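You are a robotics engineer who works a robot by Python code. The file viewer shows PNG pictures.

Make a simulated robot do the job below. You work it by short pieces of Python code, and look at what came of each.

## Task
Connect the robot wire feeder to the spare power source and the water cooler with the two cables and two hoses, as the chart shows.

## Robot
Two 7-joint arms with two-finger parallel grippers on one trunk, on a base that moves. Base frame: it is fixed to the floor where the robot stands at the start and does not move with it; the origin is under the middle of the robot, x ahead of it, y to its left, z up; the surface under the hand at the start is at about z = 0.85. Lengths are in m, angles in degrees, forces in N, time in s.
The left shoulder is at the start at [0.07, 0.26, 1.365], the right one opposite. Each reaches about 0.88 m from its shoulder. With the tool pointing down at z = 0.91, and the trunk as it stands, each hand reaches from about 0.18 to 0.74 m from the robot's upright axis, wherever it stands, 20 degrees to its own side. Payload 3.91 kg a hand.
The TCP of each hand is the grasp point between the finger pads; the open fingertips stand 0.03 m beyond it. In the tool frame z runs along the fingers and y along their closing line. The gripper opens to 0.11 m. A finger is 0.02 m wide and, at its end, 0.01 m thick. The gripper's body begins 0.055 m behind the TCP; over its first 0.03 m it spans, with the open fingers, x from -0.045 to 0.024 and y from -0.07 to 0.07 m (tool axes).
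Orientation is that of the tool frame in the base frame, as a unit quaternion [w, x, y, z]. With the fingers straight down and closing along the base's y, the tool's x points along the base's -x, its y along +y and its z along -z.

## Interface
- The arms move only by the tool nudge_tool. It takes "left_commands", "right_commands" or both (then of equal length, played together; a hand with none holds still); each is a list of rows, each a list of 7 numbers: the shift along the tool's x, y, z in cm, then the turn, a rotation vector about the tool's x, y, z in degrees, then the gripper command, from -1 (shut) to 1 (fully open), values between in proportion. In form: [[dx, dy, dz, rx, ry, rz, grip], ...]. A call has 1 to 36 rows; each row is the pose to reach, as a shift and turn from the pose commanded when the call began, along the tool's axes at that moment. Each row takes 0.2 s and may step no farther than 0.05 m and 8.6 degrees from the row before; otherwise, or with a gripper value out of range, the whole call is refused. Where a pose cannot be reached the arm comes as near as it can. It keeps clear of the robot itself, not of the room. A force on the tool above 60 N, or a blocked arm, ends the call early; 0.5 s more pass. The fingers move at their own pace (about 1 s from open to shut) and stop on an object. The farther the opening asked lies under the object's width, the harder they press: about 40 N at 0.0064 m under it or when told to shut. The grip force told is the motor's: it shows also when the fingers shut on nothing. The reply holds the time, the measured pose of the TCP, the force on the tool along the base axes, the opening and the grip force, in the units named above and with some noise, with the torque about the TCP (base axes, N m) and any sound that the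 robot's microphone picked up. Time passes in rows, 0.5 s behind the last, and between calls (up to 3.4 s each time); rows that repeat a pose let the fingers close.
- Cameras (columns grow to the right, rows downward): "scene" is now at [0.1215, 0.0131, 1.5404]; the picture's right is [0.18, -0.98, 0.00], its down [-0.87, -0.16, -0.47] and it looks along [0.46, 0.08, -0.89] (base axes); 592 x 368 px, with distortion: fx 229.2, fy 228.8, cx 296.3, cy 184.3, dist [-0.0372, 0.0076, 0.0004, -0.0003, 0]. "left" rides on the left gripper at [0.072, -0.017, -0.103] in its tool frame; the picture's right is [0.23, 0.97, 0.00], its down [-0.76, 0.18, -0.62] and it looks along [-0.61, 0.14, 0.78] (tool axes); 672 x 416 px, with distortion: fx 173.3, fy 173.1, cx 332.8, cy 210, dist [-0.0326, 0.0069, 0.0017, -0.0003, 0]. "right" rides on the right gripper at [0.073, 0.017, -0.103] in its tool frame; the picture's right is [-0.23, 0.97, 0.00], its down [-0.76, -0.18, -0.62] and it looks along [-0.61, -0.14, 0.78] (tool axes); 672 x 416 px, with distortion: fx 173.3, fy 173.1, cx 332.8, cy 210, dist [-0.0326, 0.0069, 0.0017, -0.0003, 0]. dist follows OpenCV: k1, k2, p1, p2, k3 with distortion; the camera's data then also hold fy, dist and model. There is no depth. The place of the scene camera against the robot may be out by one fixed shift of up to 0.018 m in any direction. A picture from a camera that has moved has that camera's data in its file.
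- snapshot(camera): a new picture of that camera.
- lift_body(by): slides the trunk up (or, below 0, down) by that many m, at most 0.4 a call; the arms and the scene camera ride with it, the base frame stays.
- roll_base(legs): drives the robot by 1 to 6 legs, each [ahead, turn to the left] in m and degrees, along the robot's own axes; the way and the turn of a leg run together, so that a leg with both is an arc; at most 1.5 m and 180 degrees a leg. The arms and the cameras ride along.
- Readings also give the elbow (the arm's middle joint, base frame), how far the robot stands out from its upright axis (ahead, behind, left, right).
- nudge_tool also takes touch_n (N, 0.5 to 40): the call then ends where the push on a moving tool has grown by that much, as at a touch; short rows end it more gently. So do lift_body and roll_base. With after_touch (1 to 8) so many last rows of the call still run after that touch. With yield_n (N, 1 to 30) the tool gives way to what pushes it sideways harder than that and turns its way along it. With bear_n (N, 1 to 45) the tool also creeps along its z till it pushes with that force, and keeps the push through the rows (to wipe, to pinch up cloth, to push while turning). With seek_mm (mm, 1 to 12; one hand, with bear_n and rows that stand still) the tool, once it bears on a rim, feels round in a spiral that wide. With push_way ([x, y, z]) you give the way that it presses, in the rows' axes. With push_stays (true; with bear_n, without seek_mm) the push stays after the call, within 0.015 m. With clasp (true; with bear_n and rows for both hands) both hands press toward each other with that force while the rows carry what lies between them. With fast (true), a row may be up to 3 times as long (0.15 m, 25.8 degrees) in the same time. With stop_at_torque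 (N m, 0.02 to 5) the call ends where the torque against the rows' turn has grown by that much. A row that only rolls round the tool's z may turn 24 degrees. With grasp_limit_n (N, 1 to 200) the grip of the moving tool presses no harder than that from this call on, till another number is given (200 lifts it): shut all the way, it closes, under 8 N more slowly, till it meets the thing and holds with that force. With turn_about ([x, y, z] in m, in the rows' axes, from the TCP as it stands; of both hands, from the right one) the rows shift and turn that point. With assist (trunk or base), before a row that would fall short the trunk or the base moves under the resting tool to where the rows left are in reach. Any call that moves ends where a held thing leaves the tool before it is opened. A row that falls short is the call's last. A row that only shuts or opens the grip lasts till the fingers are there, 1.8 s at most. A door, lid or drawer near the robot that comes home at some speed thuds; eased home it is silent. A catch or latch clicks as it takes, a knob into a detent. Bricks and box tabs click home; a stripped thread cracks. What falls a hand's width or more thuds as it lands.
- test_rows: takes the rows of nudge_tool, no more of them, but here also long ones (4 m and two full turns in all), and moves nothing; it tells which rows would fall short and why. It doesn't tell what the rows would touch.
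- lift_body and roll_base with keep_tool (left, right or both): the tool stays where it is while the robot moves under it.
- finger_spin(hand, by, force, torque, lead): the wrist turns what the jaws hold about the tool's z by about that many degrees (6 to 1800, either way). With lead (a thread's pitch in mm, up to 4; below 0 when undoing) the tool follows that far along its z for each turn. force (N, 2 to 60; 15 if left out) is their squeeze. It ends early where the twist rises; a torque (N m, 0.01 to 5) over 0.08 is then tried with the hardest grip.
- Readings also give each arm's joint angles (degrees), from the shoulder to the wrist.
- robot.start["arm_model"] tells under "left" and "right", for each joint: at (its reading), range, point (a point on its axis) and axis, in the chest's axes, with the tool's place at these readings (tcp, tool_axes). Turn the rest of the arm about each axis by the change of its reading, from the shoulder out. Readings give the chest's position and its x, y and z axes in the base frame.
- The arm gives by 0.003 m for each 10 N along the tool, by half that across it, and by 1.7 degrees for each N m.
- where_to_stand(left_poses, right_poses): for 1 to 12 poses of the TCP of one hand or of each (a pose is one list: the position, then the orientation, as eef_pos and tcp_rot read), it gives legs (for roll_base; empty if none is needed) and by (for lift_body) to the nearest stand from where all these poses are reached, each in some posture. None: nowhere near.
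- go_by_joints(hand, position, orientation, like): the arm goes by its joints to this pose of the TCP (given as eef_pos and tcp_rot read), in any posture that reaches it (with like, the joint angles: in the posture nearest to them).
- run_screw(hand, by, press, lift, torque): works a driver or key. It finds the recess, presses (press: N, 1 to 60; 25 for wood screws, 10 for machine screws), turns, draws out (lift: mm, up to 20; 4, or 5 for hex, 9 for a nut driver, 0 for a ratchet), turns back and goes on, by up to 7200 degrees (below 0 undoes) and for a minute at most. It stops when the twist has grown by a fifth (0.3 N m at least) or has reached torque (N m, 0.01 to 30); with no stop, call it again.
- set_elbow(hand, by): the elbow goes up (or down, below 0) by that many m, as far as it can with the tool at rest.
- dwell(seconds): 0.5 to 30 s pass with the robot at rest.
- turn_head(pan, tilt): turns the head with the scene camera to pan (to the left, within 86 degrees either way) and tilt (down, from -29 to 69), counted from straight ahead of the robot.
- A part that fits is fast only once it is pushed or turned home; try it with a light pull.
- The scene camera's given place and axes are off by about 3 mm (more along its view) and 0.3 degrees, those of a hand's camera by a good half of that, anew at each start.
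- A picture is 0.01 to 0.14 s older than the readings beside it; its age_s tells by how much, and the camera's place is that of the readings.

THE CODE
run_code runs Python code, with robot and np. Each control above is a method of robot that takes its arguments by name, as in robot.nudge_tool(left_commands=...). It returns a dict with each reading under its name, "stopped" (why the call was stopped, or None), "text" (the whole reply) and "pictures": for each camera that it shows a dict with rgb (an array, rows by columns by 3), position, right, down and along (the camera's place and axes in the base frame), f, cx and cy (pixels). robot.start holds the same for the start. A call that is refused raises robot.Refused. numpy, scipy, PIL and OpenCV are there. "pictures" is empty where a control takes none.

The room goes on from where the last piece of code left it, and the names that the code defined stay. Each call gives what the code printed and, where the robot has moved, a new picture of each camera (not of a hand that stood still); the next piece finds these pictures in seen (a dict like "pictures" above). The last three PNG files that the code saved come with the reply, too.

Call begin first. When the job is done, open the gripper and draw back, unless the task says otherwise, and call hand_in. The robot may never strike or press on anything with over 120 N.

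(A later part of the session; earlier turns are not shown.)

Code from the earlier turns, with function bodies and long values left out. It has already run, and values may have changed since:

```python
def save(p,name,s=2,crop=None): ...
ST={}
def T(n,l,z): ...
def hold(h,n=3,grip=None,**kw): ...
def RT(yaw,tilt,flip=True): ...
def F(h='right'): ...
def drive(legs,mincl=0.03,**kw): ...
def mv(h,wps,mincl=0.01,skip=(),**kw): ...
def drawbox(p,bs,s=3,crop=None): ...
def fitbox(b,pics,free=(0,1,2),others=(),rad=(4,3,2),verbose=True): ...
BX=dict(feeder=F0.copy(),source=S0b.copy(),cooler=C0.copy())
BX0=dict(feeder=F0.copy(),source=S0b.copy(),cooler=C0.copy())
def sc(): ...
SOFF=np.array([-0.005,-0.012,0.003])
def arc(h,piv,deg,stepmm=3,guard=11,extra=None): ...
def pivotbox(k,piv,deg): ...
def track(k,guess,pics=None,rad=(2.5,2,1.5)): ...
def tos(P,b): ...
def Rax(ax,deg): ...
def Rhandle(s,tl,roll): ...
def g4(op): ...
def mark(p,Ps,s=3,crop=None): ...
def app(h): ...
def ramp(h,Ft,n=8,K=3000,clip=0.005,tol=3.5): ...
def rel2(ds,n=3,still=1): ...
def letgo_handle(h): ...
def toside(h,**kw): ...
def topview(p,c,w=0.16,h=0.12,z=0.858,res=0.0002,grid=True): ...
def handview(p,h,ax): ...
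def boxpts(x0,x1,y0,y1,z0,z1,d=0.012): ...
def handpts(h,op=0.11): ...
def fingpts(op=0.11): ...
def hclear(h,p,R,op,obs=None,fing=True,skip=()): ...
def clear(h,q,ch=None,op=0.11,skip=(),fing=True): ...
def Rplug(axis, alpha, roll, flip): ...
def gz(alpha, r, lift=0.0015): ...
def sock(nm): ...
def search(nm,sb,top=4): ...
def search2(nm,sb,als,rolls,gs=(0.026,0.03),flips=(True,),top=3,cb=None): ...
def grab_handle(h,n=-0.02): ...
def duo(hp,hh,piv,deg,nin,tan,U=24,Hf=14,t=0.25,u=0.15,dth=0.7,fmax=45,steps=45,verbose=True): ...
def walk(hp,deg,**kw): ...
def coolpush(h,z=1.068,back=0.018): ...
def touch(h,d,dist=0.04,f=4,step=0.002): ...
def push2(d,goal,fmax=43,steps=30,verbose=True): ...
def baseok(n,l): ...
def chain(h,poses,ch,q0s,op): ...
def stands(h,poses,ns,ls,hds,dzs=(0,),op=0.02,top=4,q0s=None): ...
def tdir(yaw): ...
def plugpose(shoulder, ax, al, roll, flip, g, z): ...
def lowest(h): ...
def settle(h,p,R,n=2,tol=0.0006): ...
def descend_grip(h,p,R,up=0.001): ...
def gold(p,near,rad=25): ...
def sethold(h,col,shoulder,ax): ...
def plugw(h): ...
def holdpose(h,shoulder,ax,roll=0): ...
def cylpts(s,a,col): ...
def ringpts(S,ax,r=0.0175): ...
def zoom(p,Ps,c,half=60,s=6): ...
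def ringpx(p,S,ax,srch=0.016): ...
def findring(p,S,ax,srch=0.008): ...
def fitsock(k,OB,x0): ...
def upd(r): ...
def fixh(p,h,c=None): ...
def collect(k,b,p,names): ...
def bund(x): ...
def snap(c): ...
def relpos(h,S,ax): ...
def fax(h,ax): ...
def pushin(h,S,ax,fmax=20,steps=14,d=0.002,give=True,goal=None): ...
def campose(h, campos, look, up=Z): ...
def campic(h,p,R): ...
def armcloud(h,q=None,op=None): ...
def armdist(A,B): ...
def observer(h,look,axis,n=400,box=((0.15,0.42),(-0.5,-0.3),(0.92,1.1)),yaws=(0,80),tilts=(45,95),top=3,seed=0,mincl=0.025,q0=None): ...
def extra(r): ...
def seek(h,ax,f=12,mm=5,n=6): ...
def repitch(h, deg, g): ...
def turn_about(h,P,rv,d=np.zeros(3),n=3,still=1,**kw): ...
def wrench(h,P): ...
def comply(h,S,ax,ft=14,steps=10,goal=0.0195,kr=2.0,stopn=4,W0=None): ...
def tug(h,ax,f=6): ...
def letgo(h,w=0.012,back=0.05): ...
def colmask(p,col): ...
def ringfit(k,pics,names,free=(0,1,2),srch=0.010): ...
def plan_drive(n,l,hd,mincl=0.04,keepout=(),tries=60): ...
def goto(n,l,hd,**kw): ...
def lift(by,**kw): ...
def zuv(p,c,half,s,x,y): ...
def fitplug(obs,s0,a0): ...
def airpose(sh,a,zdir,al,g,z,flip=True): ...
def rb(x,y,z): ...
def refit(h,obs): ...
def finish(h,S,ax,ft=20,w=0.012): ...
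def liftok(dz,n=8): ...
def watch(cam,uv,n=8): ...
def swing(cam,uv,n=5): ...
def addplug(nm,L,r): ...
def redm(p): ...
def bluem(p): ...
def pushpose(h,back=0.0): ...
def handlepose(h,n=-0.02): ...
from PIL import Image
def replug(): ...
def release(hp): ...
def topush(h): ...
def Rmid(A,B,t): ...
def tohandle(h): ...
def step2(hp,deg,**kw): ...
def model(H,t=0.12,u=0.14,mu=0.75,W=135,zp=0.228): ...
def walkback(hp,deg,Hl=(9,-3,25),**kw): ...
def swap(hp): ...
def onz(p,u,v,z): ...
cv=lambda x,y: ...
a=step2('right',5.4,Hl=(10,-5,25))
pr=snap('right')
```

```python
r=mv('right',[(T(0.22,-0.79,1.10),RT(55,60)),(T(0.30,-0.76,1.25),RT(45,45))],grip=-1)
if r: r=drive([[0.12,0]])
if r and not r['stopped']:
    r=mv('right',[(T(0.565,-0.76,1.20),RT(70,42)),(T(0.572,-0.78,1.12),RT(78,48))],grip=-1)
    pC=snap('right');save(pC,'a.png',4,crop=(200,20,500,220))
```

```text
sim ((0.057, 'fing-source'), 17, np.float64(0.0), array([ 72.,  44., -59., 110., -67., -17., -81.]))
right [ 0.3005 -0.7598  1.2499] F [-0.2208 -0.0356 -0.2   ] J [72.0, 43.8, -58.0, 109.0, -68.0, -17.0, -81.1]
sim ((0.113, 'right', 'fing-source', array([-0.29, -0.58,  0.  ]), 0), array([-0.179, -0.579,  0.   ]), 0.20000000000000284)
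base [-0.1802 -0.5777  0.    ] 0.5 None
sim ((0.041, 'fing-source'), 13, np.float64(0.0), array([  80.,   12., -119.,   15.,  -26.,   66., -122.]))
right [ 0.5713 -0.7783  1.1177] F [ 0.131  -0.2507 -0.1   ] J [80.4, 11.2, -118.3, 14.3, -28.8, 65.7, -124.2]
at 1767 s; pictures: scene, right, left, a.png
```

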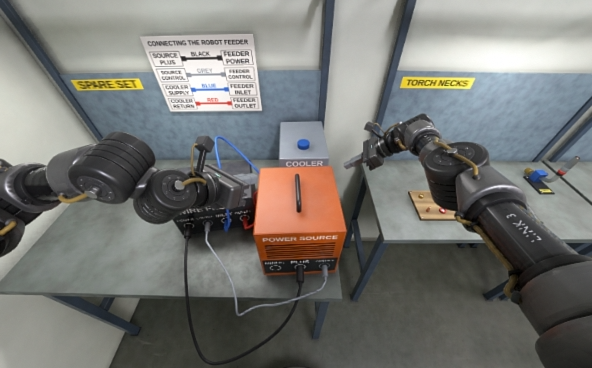

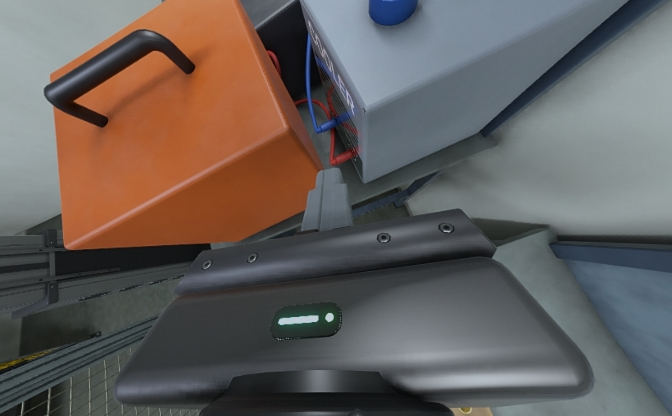

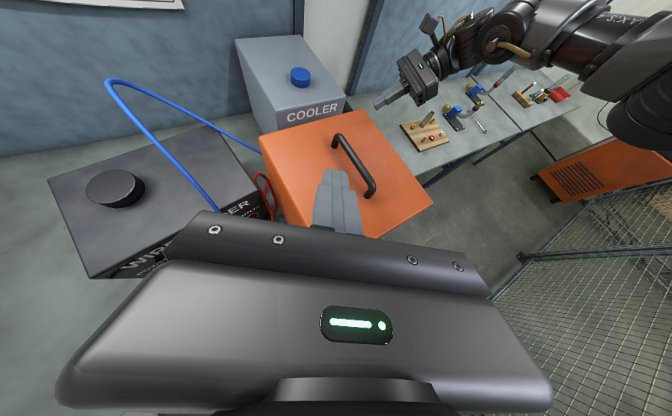

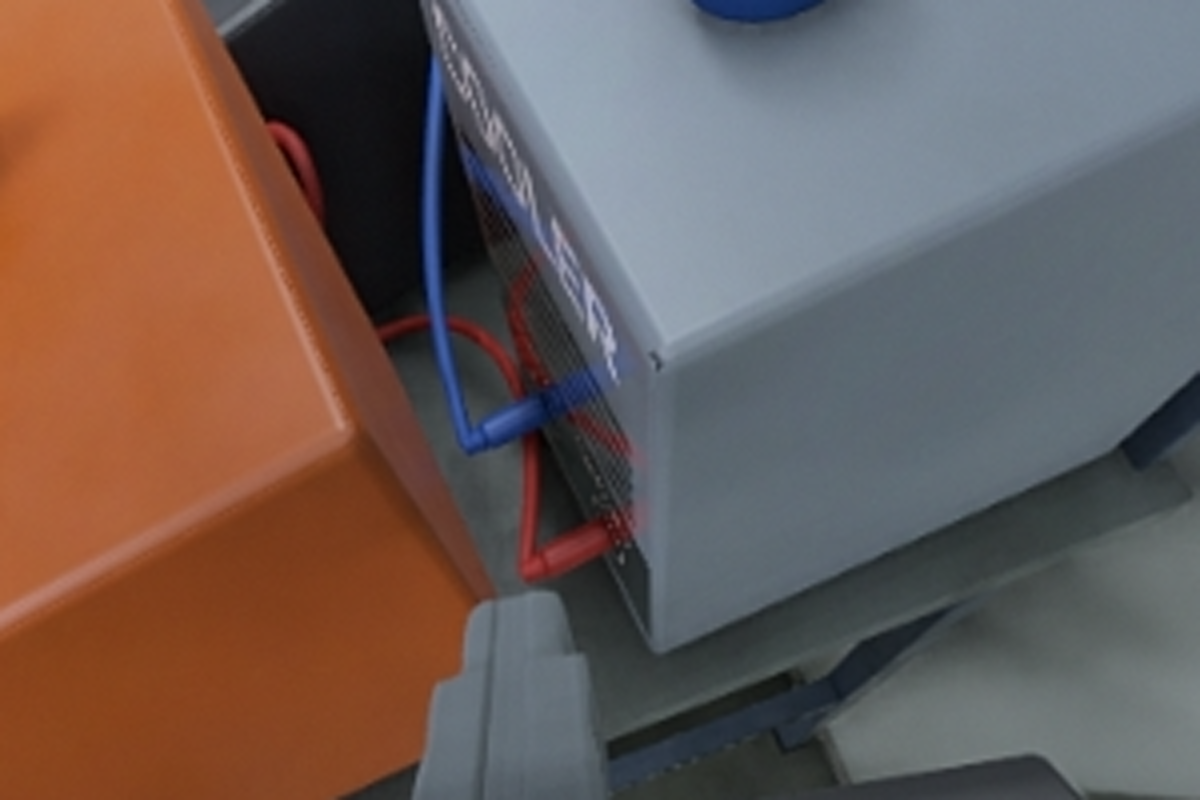

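```python
cv=lambda x,y:(200+(x+.5)/4-.5,20+(y+.5)/4-.5)
print('blue tail',onz(pC,*cv(461,446),0.917),'red tail',onz(pC,*cv(521,572),0.917),'src back-right',onz(pC,*cv(352,432),1.112))
r=mv('right',[(T(0.55,-0.77,1.20),RT(70,42)),(T(0.40,-0.78,1.26),RT(45,45))],grip=-1)
if r: r=drive([[-0.12,0]])
for k in ['s0','S0','S0b','p0']:
    v=globals()[k];print(k,type(v),(list(v.keys()) if isinstance(v,dict) else np.shape(v)))
ps=robot.start['pictures']['scene'];print({k:v for k,v in ps.items() if k!='rgb'})
```

```text
blue tail [ 0.5767 -0.5758  0.917 ] red tail [ 0.5805 -0.6563  0.917 ] src back-right [ 0.5611 -0.7033  1.112 ]
sim ((0.041, 'fing-source'), 22, np.float64(0.0), array([ 90.,  52., -84., 115., -52., -11., -75.]))
right [ 0.4022 -0.7816  1.2616] F [-0.2023  0.6922  0.1   ] J [85.0, 51.8, -76.5, 114.9, -56.2, -11.7, -76.2]
sim ((0.13, 'right', 'fing-source', array([-0.28, -0.58,  0.  ]), 1), array([-0.3  , -0.579,  0.   ]), 0.6000000000000014)
base [-0.3048 -0.577   0.    ] 0.5 None
s0 <class 'numpy.ndarray'> (3,)
S0 <class 'dict'> ['position', 'right', 'down', 'along', 'f', 'cx', 'cy', 'fy', 'dist', 'model', 'age_s', 'rgb']
S0b <class 'numpy.ndarray'> (6,)
p0 <class 'numpy.ndarray'> (3,)
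{'position': array([0.1215, 0.0131, 1.5404]), 'right': array([ 0.1797, -0.9837,  0.0001]), 'down': array([-0.8707, -0.1591, -0.4653]), 'along': array([ 0.4578,  0.0835, -0.8851]), 'f': 229.2, 'cx': 296.3, 'cy': 184.3, 'fy': 228.8, 'dist': array([-0.0372,  0.0076,  0.0004, -0.0003,  0.    ]), 'model': 'radial', 'age_s': 0.039}
at 1771 s; pictures: scene, right, left
```

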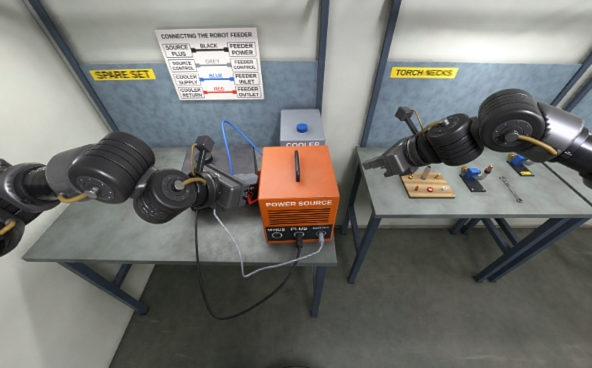

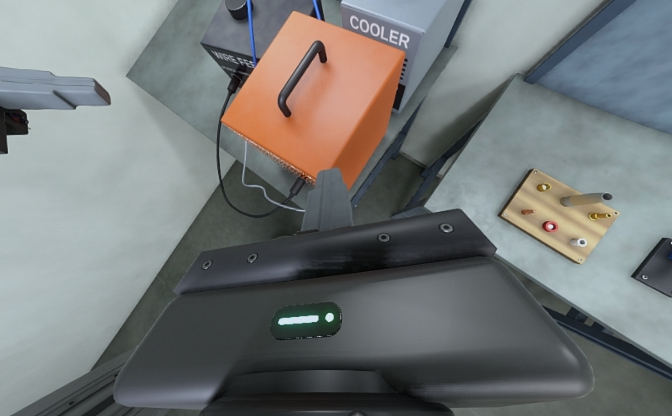

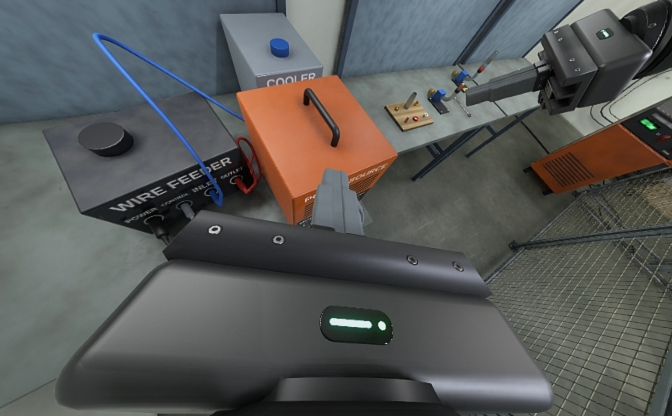

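```python
r=mv('left',[(T(0.22,-0.36,1.14),RT(-10,65)),(T(0.30,-0.28,0.99),RT(0,68))],grip=-1)
pl=snap('left');save(pl,'a.png',4,crop=(180,30,500,200))
pst=dict(robot.start['pictures']['scene']);pst['position']=np.array(pst['position'])+SOFF
Image.fromarray(drawbox(pst,[BX0[k] for k in BX0],s=3)).save('b.png')
for k in BX0:
    try: print(k,fitbox(BX0[k],[pst],others=[BX0[j] for j in BX0 if j!=k],rad=(2.5,2,1.5))[:3],BX0[k][:3])
    except Exception as e: print(k,e)
```

```text
sim ((0.075, 'fing-pPOWER'), 7, np.float64(0.0), array([  14.,   33.,  -44.,   94.,   23.,  -33., -143.]))
left [ 0.3028 -0.2782  0.9905] F [ 0.3162  0.0057 -0.7   ] J [12.4, 32.4, -41.1, 94.3, 21.3, -32.4, -144.1]
[ 0.5635 -0.2697 17.8659  0.1072  0.1476  1.0248] n 101 med 0.24
feeder [ 0.5635 -0.2697 17.8659] [ 0.5644 -0.2733 17.4   ]
[ 0.4642 -0.5871  0.1859  0.1343  0.1238  1.112 ] n 99 med 0.31
source [ 0.4642 -0.5871  0.1859] [ 0.4605 -0.59   -0.6   ]
[ 0.7572 -0.5954  1.11    0.134   0.0952  1.0964] n 35 med 0.24
cooler [ 0.7572 -0.5954  1.11  ] [ 0.7576 -0.6041 -0.6942]
at 1775 s; pictures: scene, right, left, a.png, b.png
```

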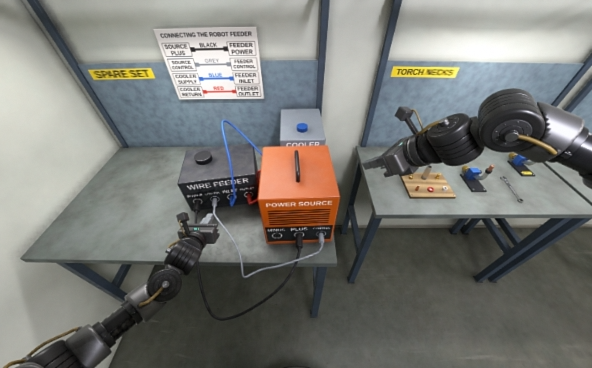

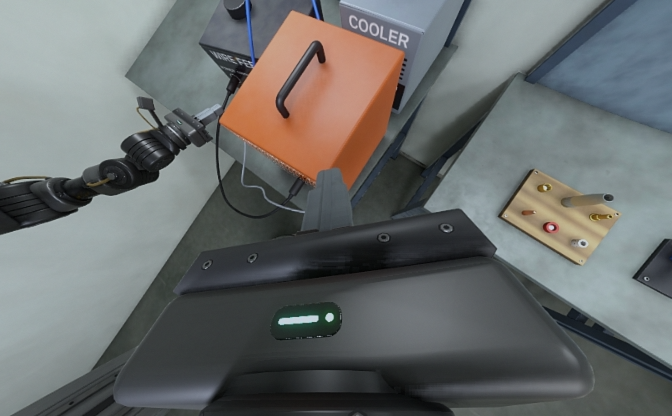

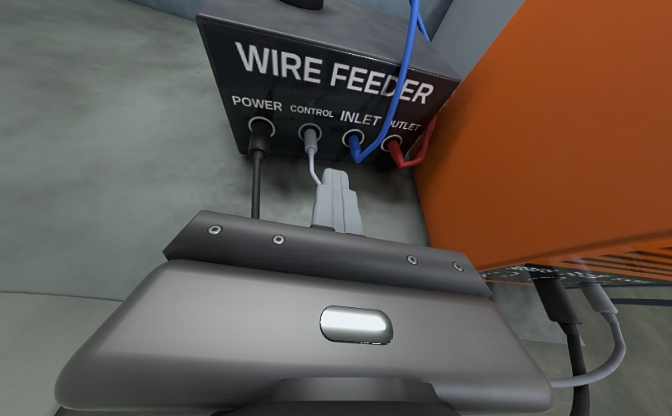

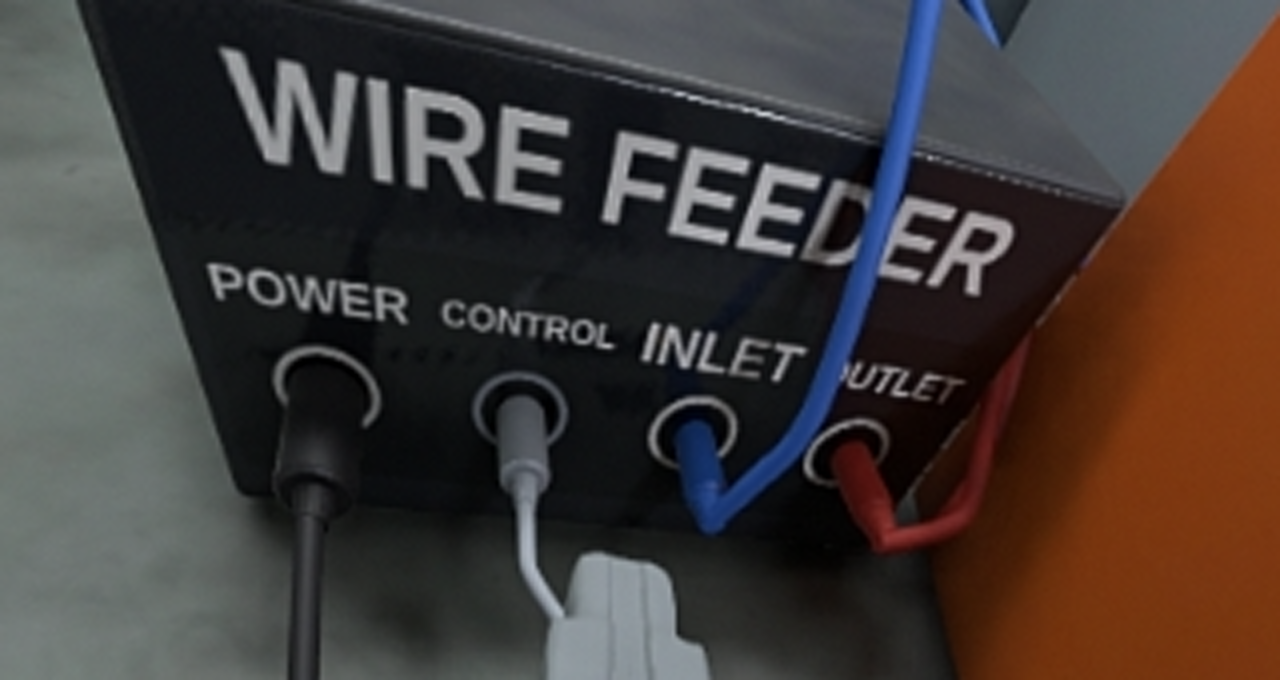

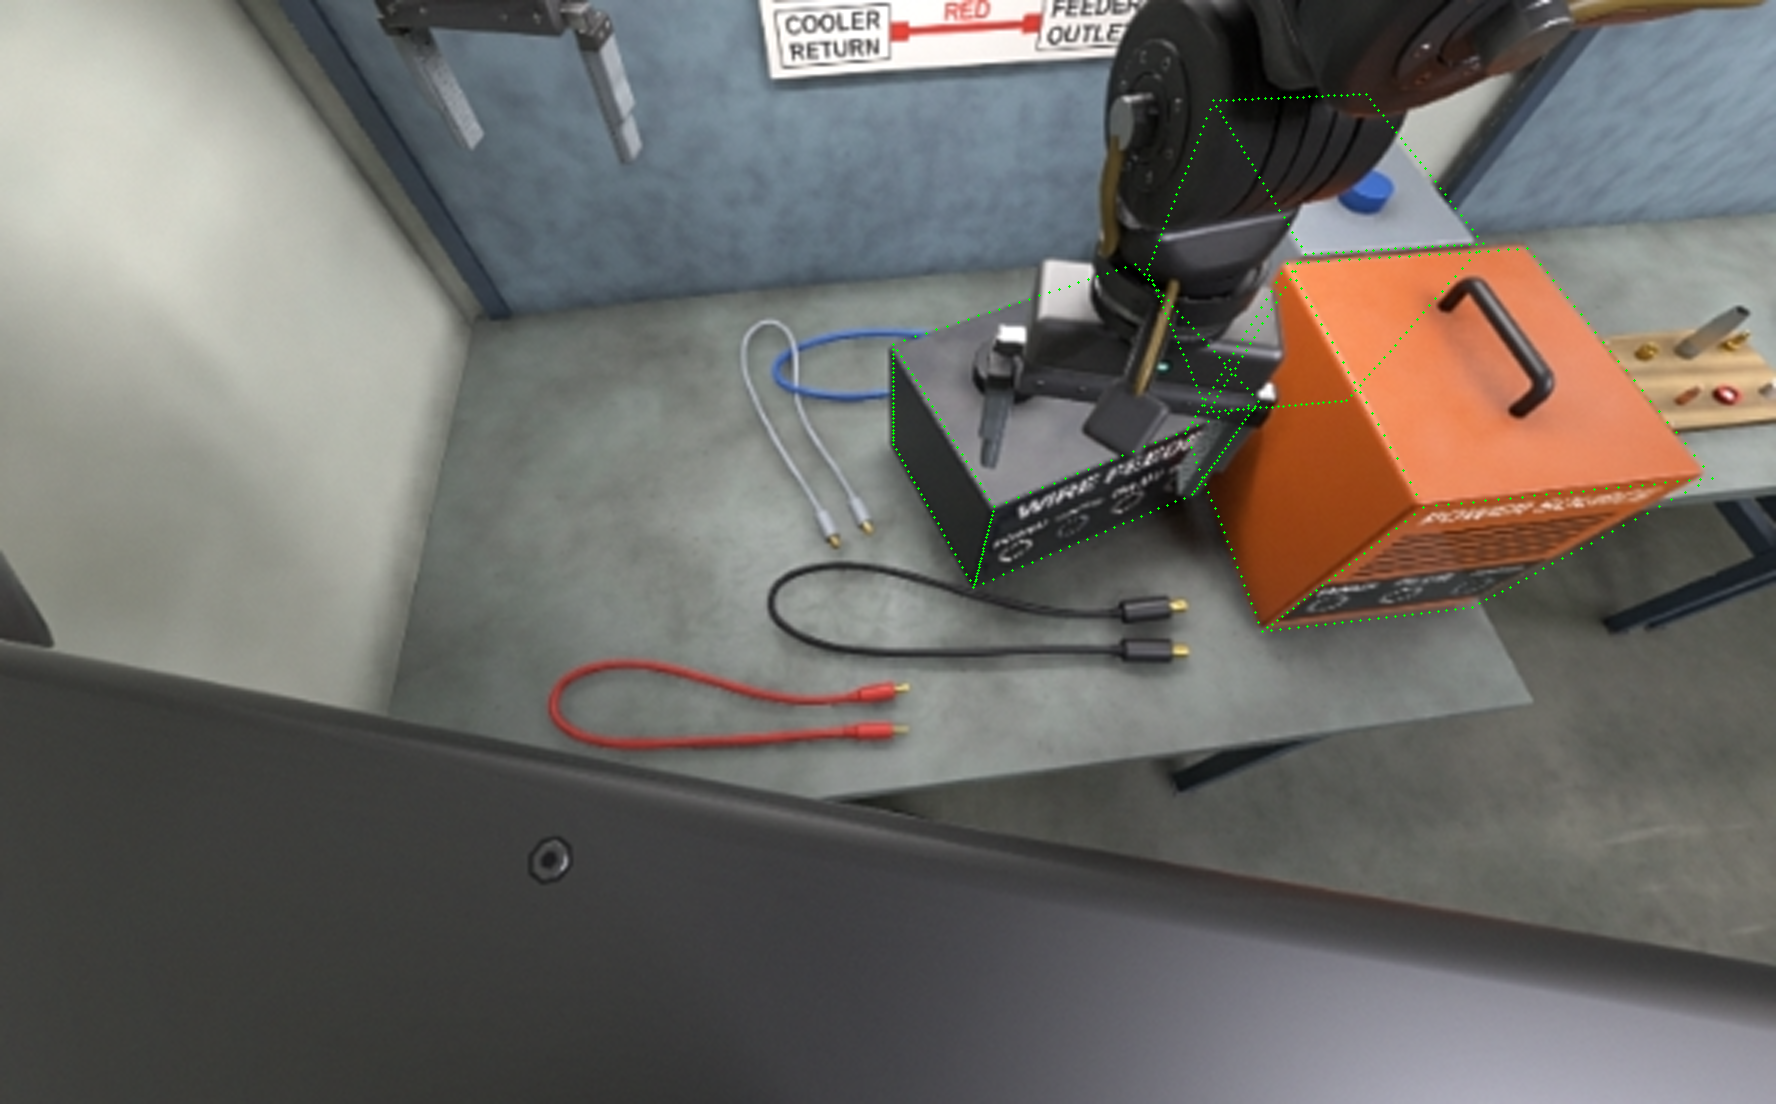

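```python
r=mv('left',[(T(0.22,-0.28,1.10),RT(0,65)),(T(0.13,-0.15,1.14),RT(0,60))],grip=-1)
r=mv('right',[(T(0.26,-0.88,1.24),RT(25,50)),(T(0.15,-0.95,1.18),RT(5,58))],grip=-1)
hold('left',6,grip=1);hold('right',6,grip=1)
upd(robot.dwell(seconds=3))
print(ST['left_opening'],ST['right_opening'],F('left'),F('right'))
p=sc()
for k in BX:
    b=fitbox(BX[k],[p],others=[BX[j] for j in BX if j!=k],rad=(2.5,2,1.5));d=b[:3]-BX0[k][:3];print(k,round(np.hypot(*d[:2])*100,1),'cm',round(d[2],1),'deg')
save(p,'a.png',4,crop=(130,10,420,340))
```

```text
sim ((0.087, 'fing-pPOWER'), 8, np.float64(0.0), array([ -10.,   83.,  -38.,  136.,   26.,  -45., -114.]))
left [ 0.1284 -0.1517  1.1384] F [-1.2049  0.168  -0.3   ] J [-12.9, 82.4, -34.2, 135.9, 25.2, -45.3, -114.9]
sim ((0.136, 'fing-source'), 2, np.float64(0.0), array([ 50.,  84., -84., 142.,   4., -54., -96.]))
right [ 0.15   -0.9492  1.1788] F [0.6623 0.1068 0.4   ] J [45.6, 83.4, -79.8, 141.4, 4.0, -53.7, -97.2]
0.1103 0.1098 [ 1.3003 -0.1979  0.    ] [ 0.0356 -0.2208 -0.1   ]
[ 0.5768 -0.2611 10.2039  0.1072  0.1476  1.0248] n 97 med 0.21
feeder 1.7 cm -7.2 deg
[ 0.429  -0.5889  2.8948  0.1343  0.1238  1.112 ] n 107 med 0.23
source 3.1 cm 3.5 deg
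[ 0.7617 -0.6075  1.3442  0.134   0.0952  1.0964] n 63 med 0.19
cooler 0.5 cm 2.0 deg
at 1788 s; pictures: scene, right, left, a.png
```

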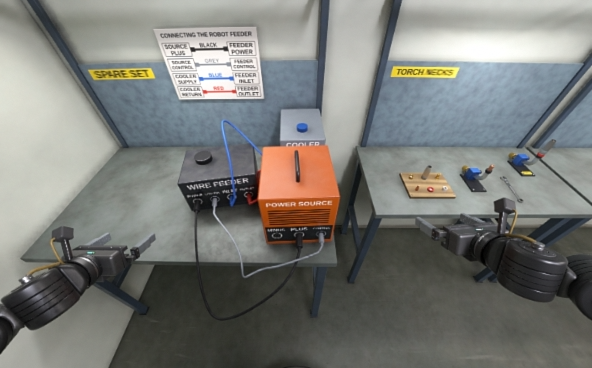

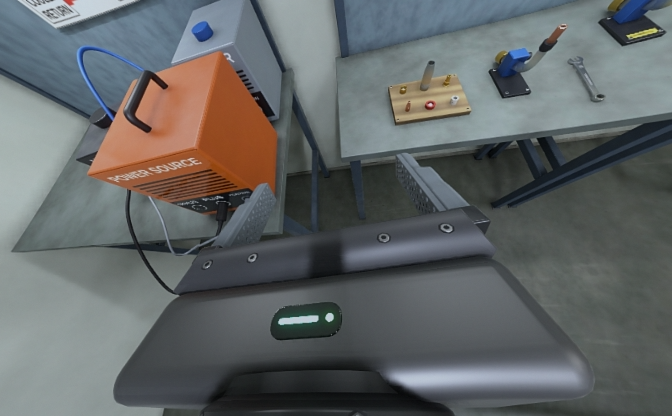

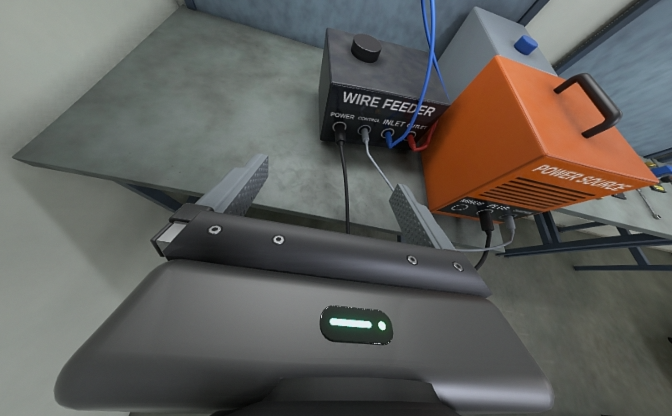

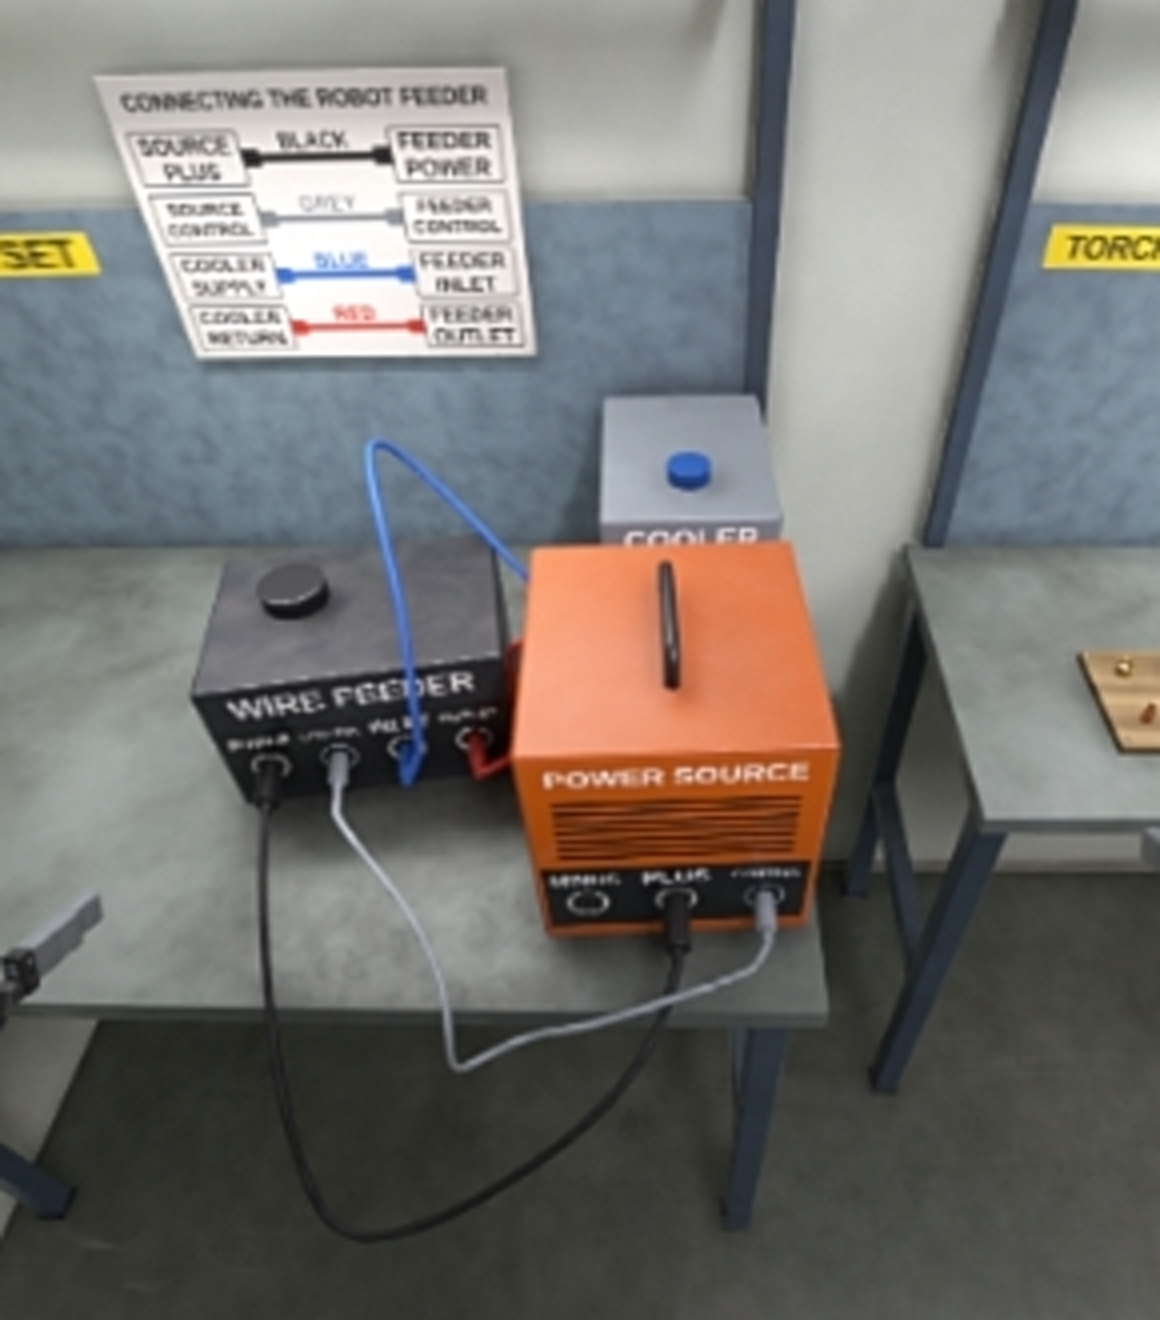

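Request:
hand_in()

```text
Handed in.
```

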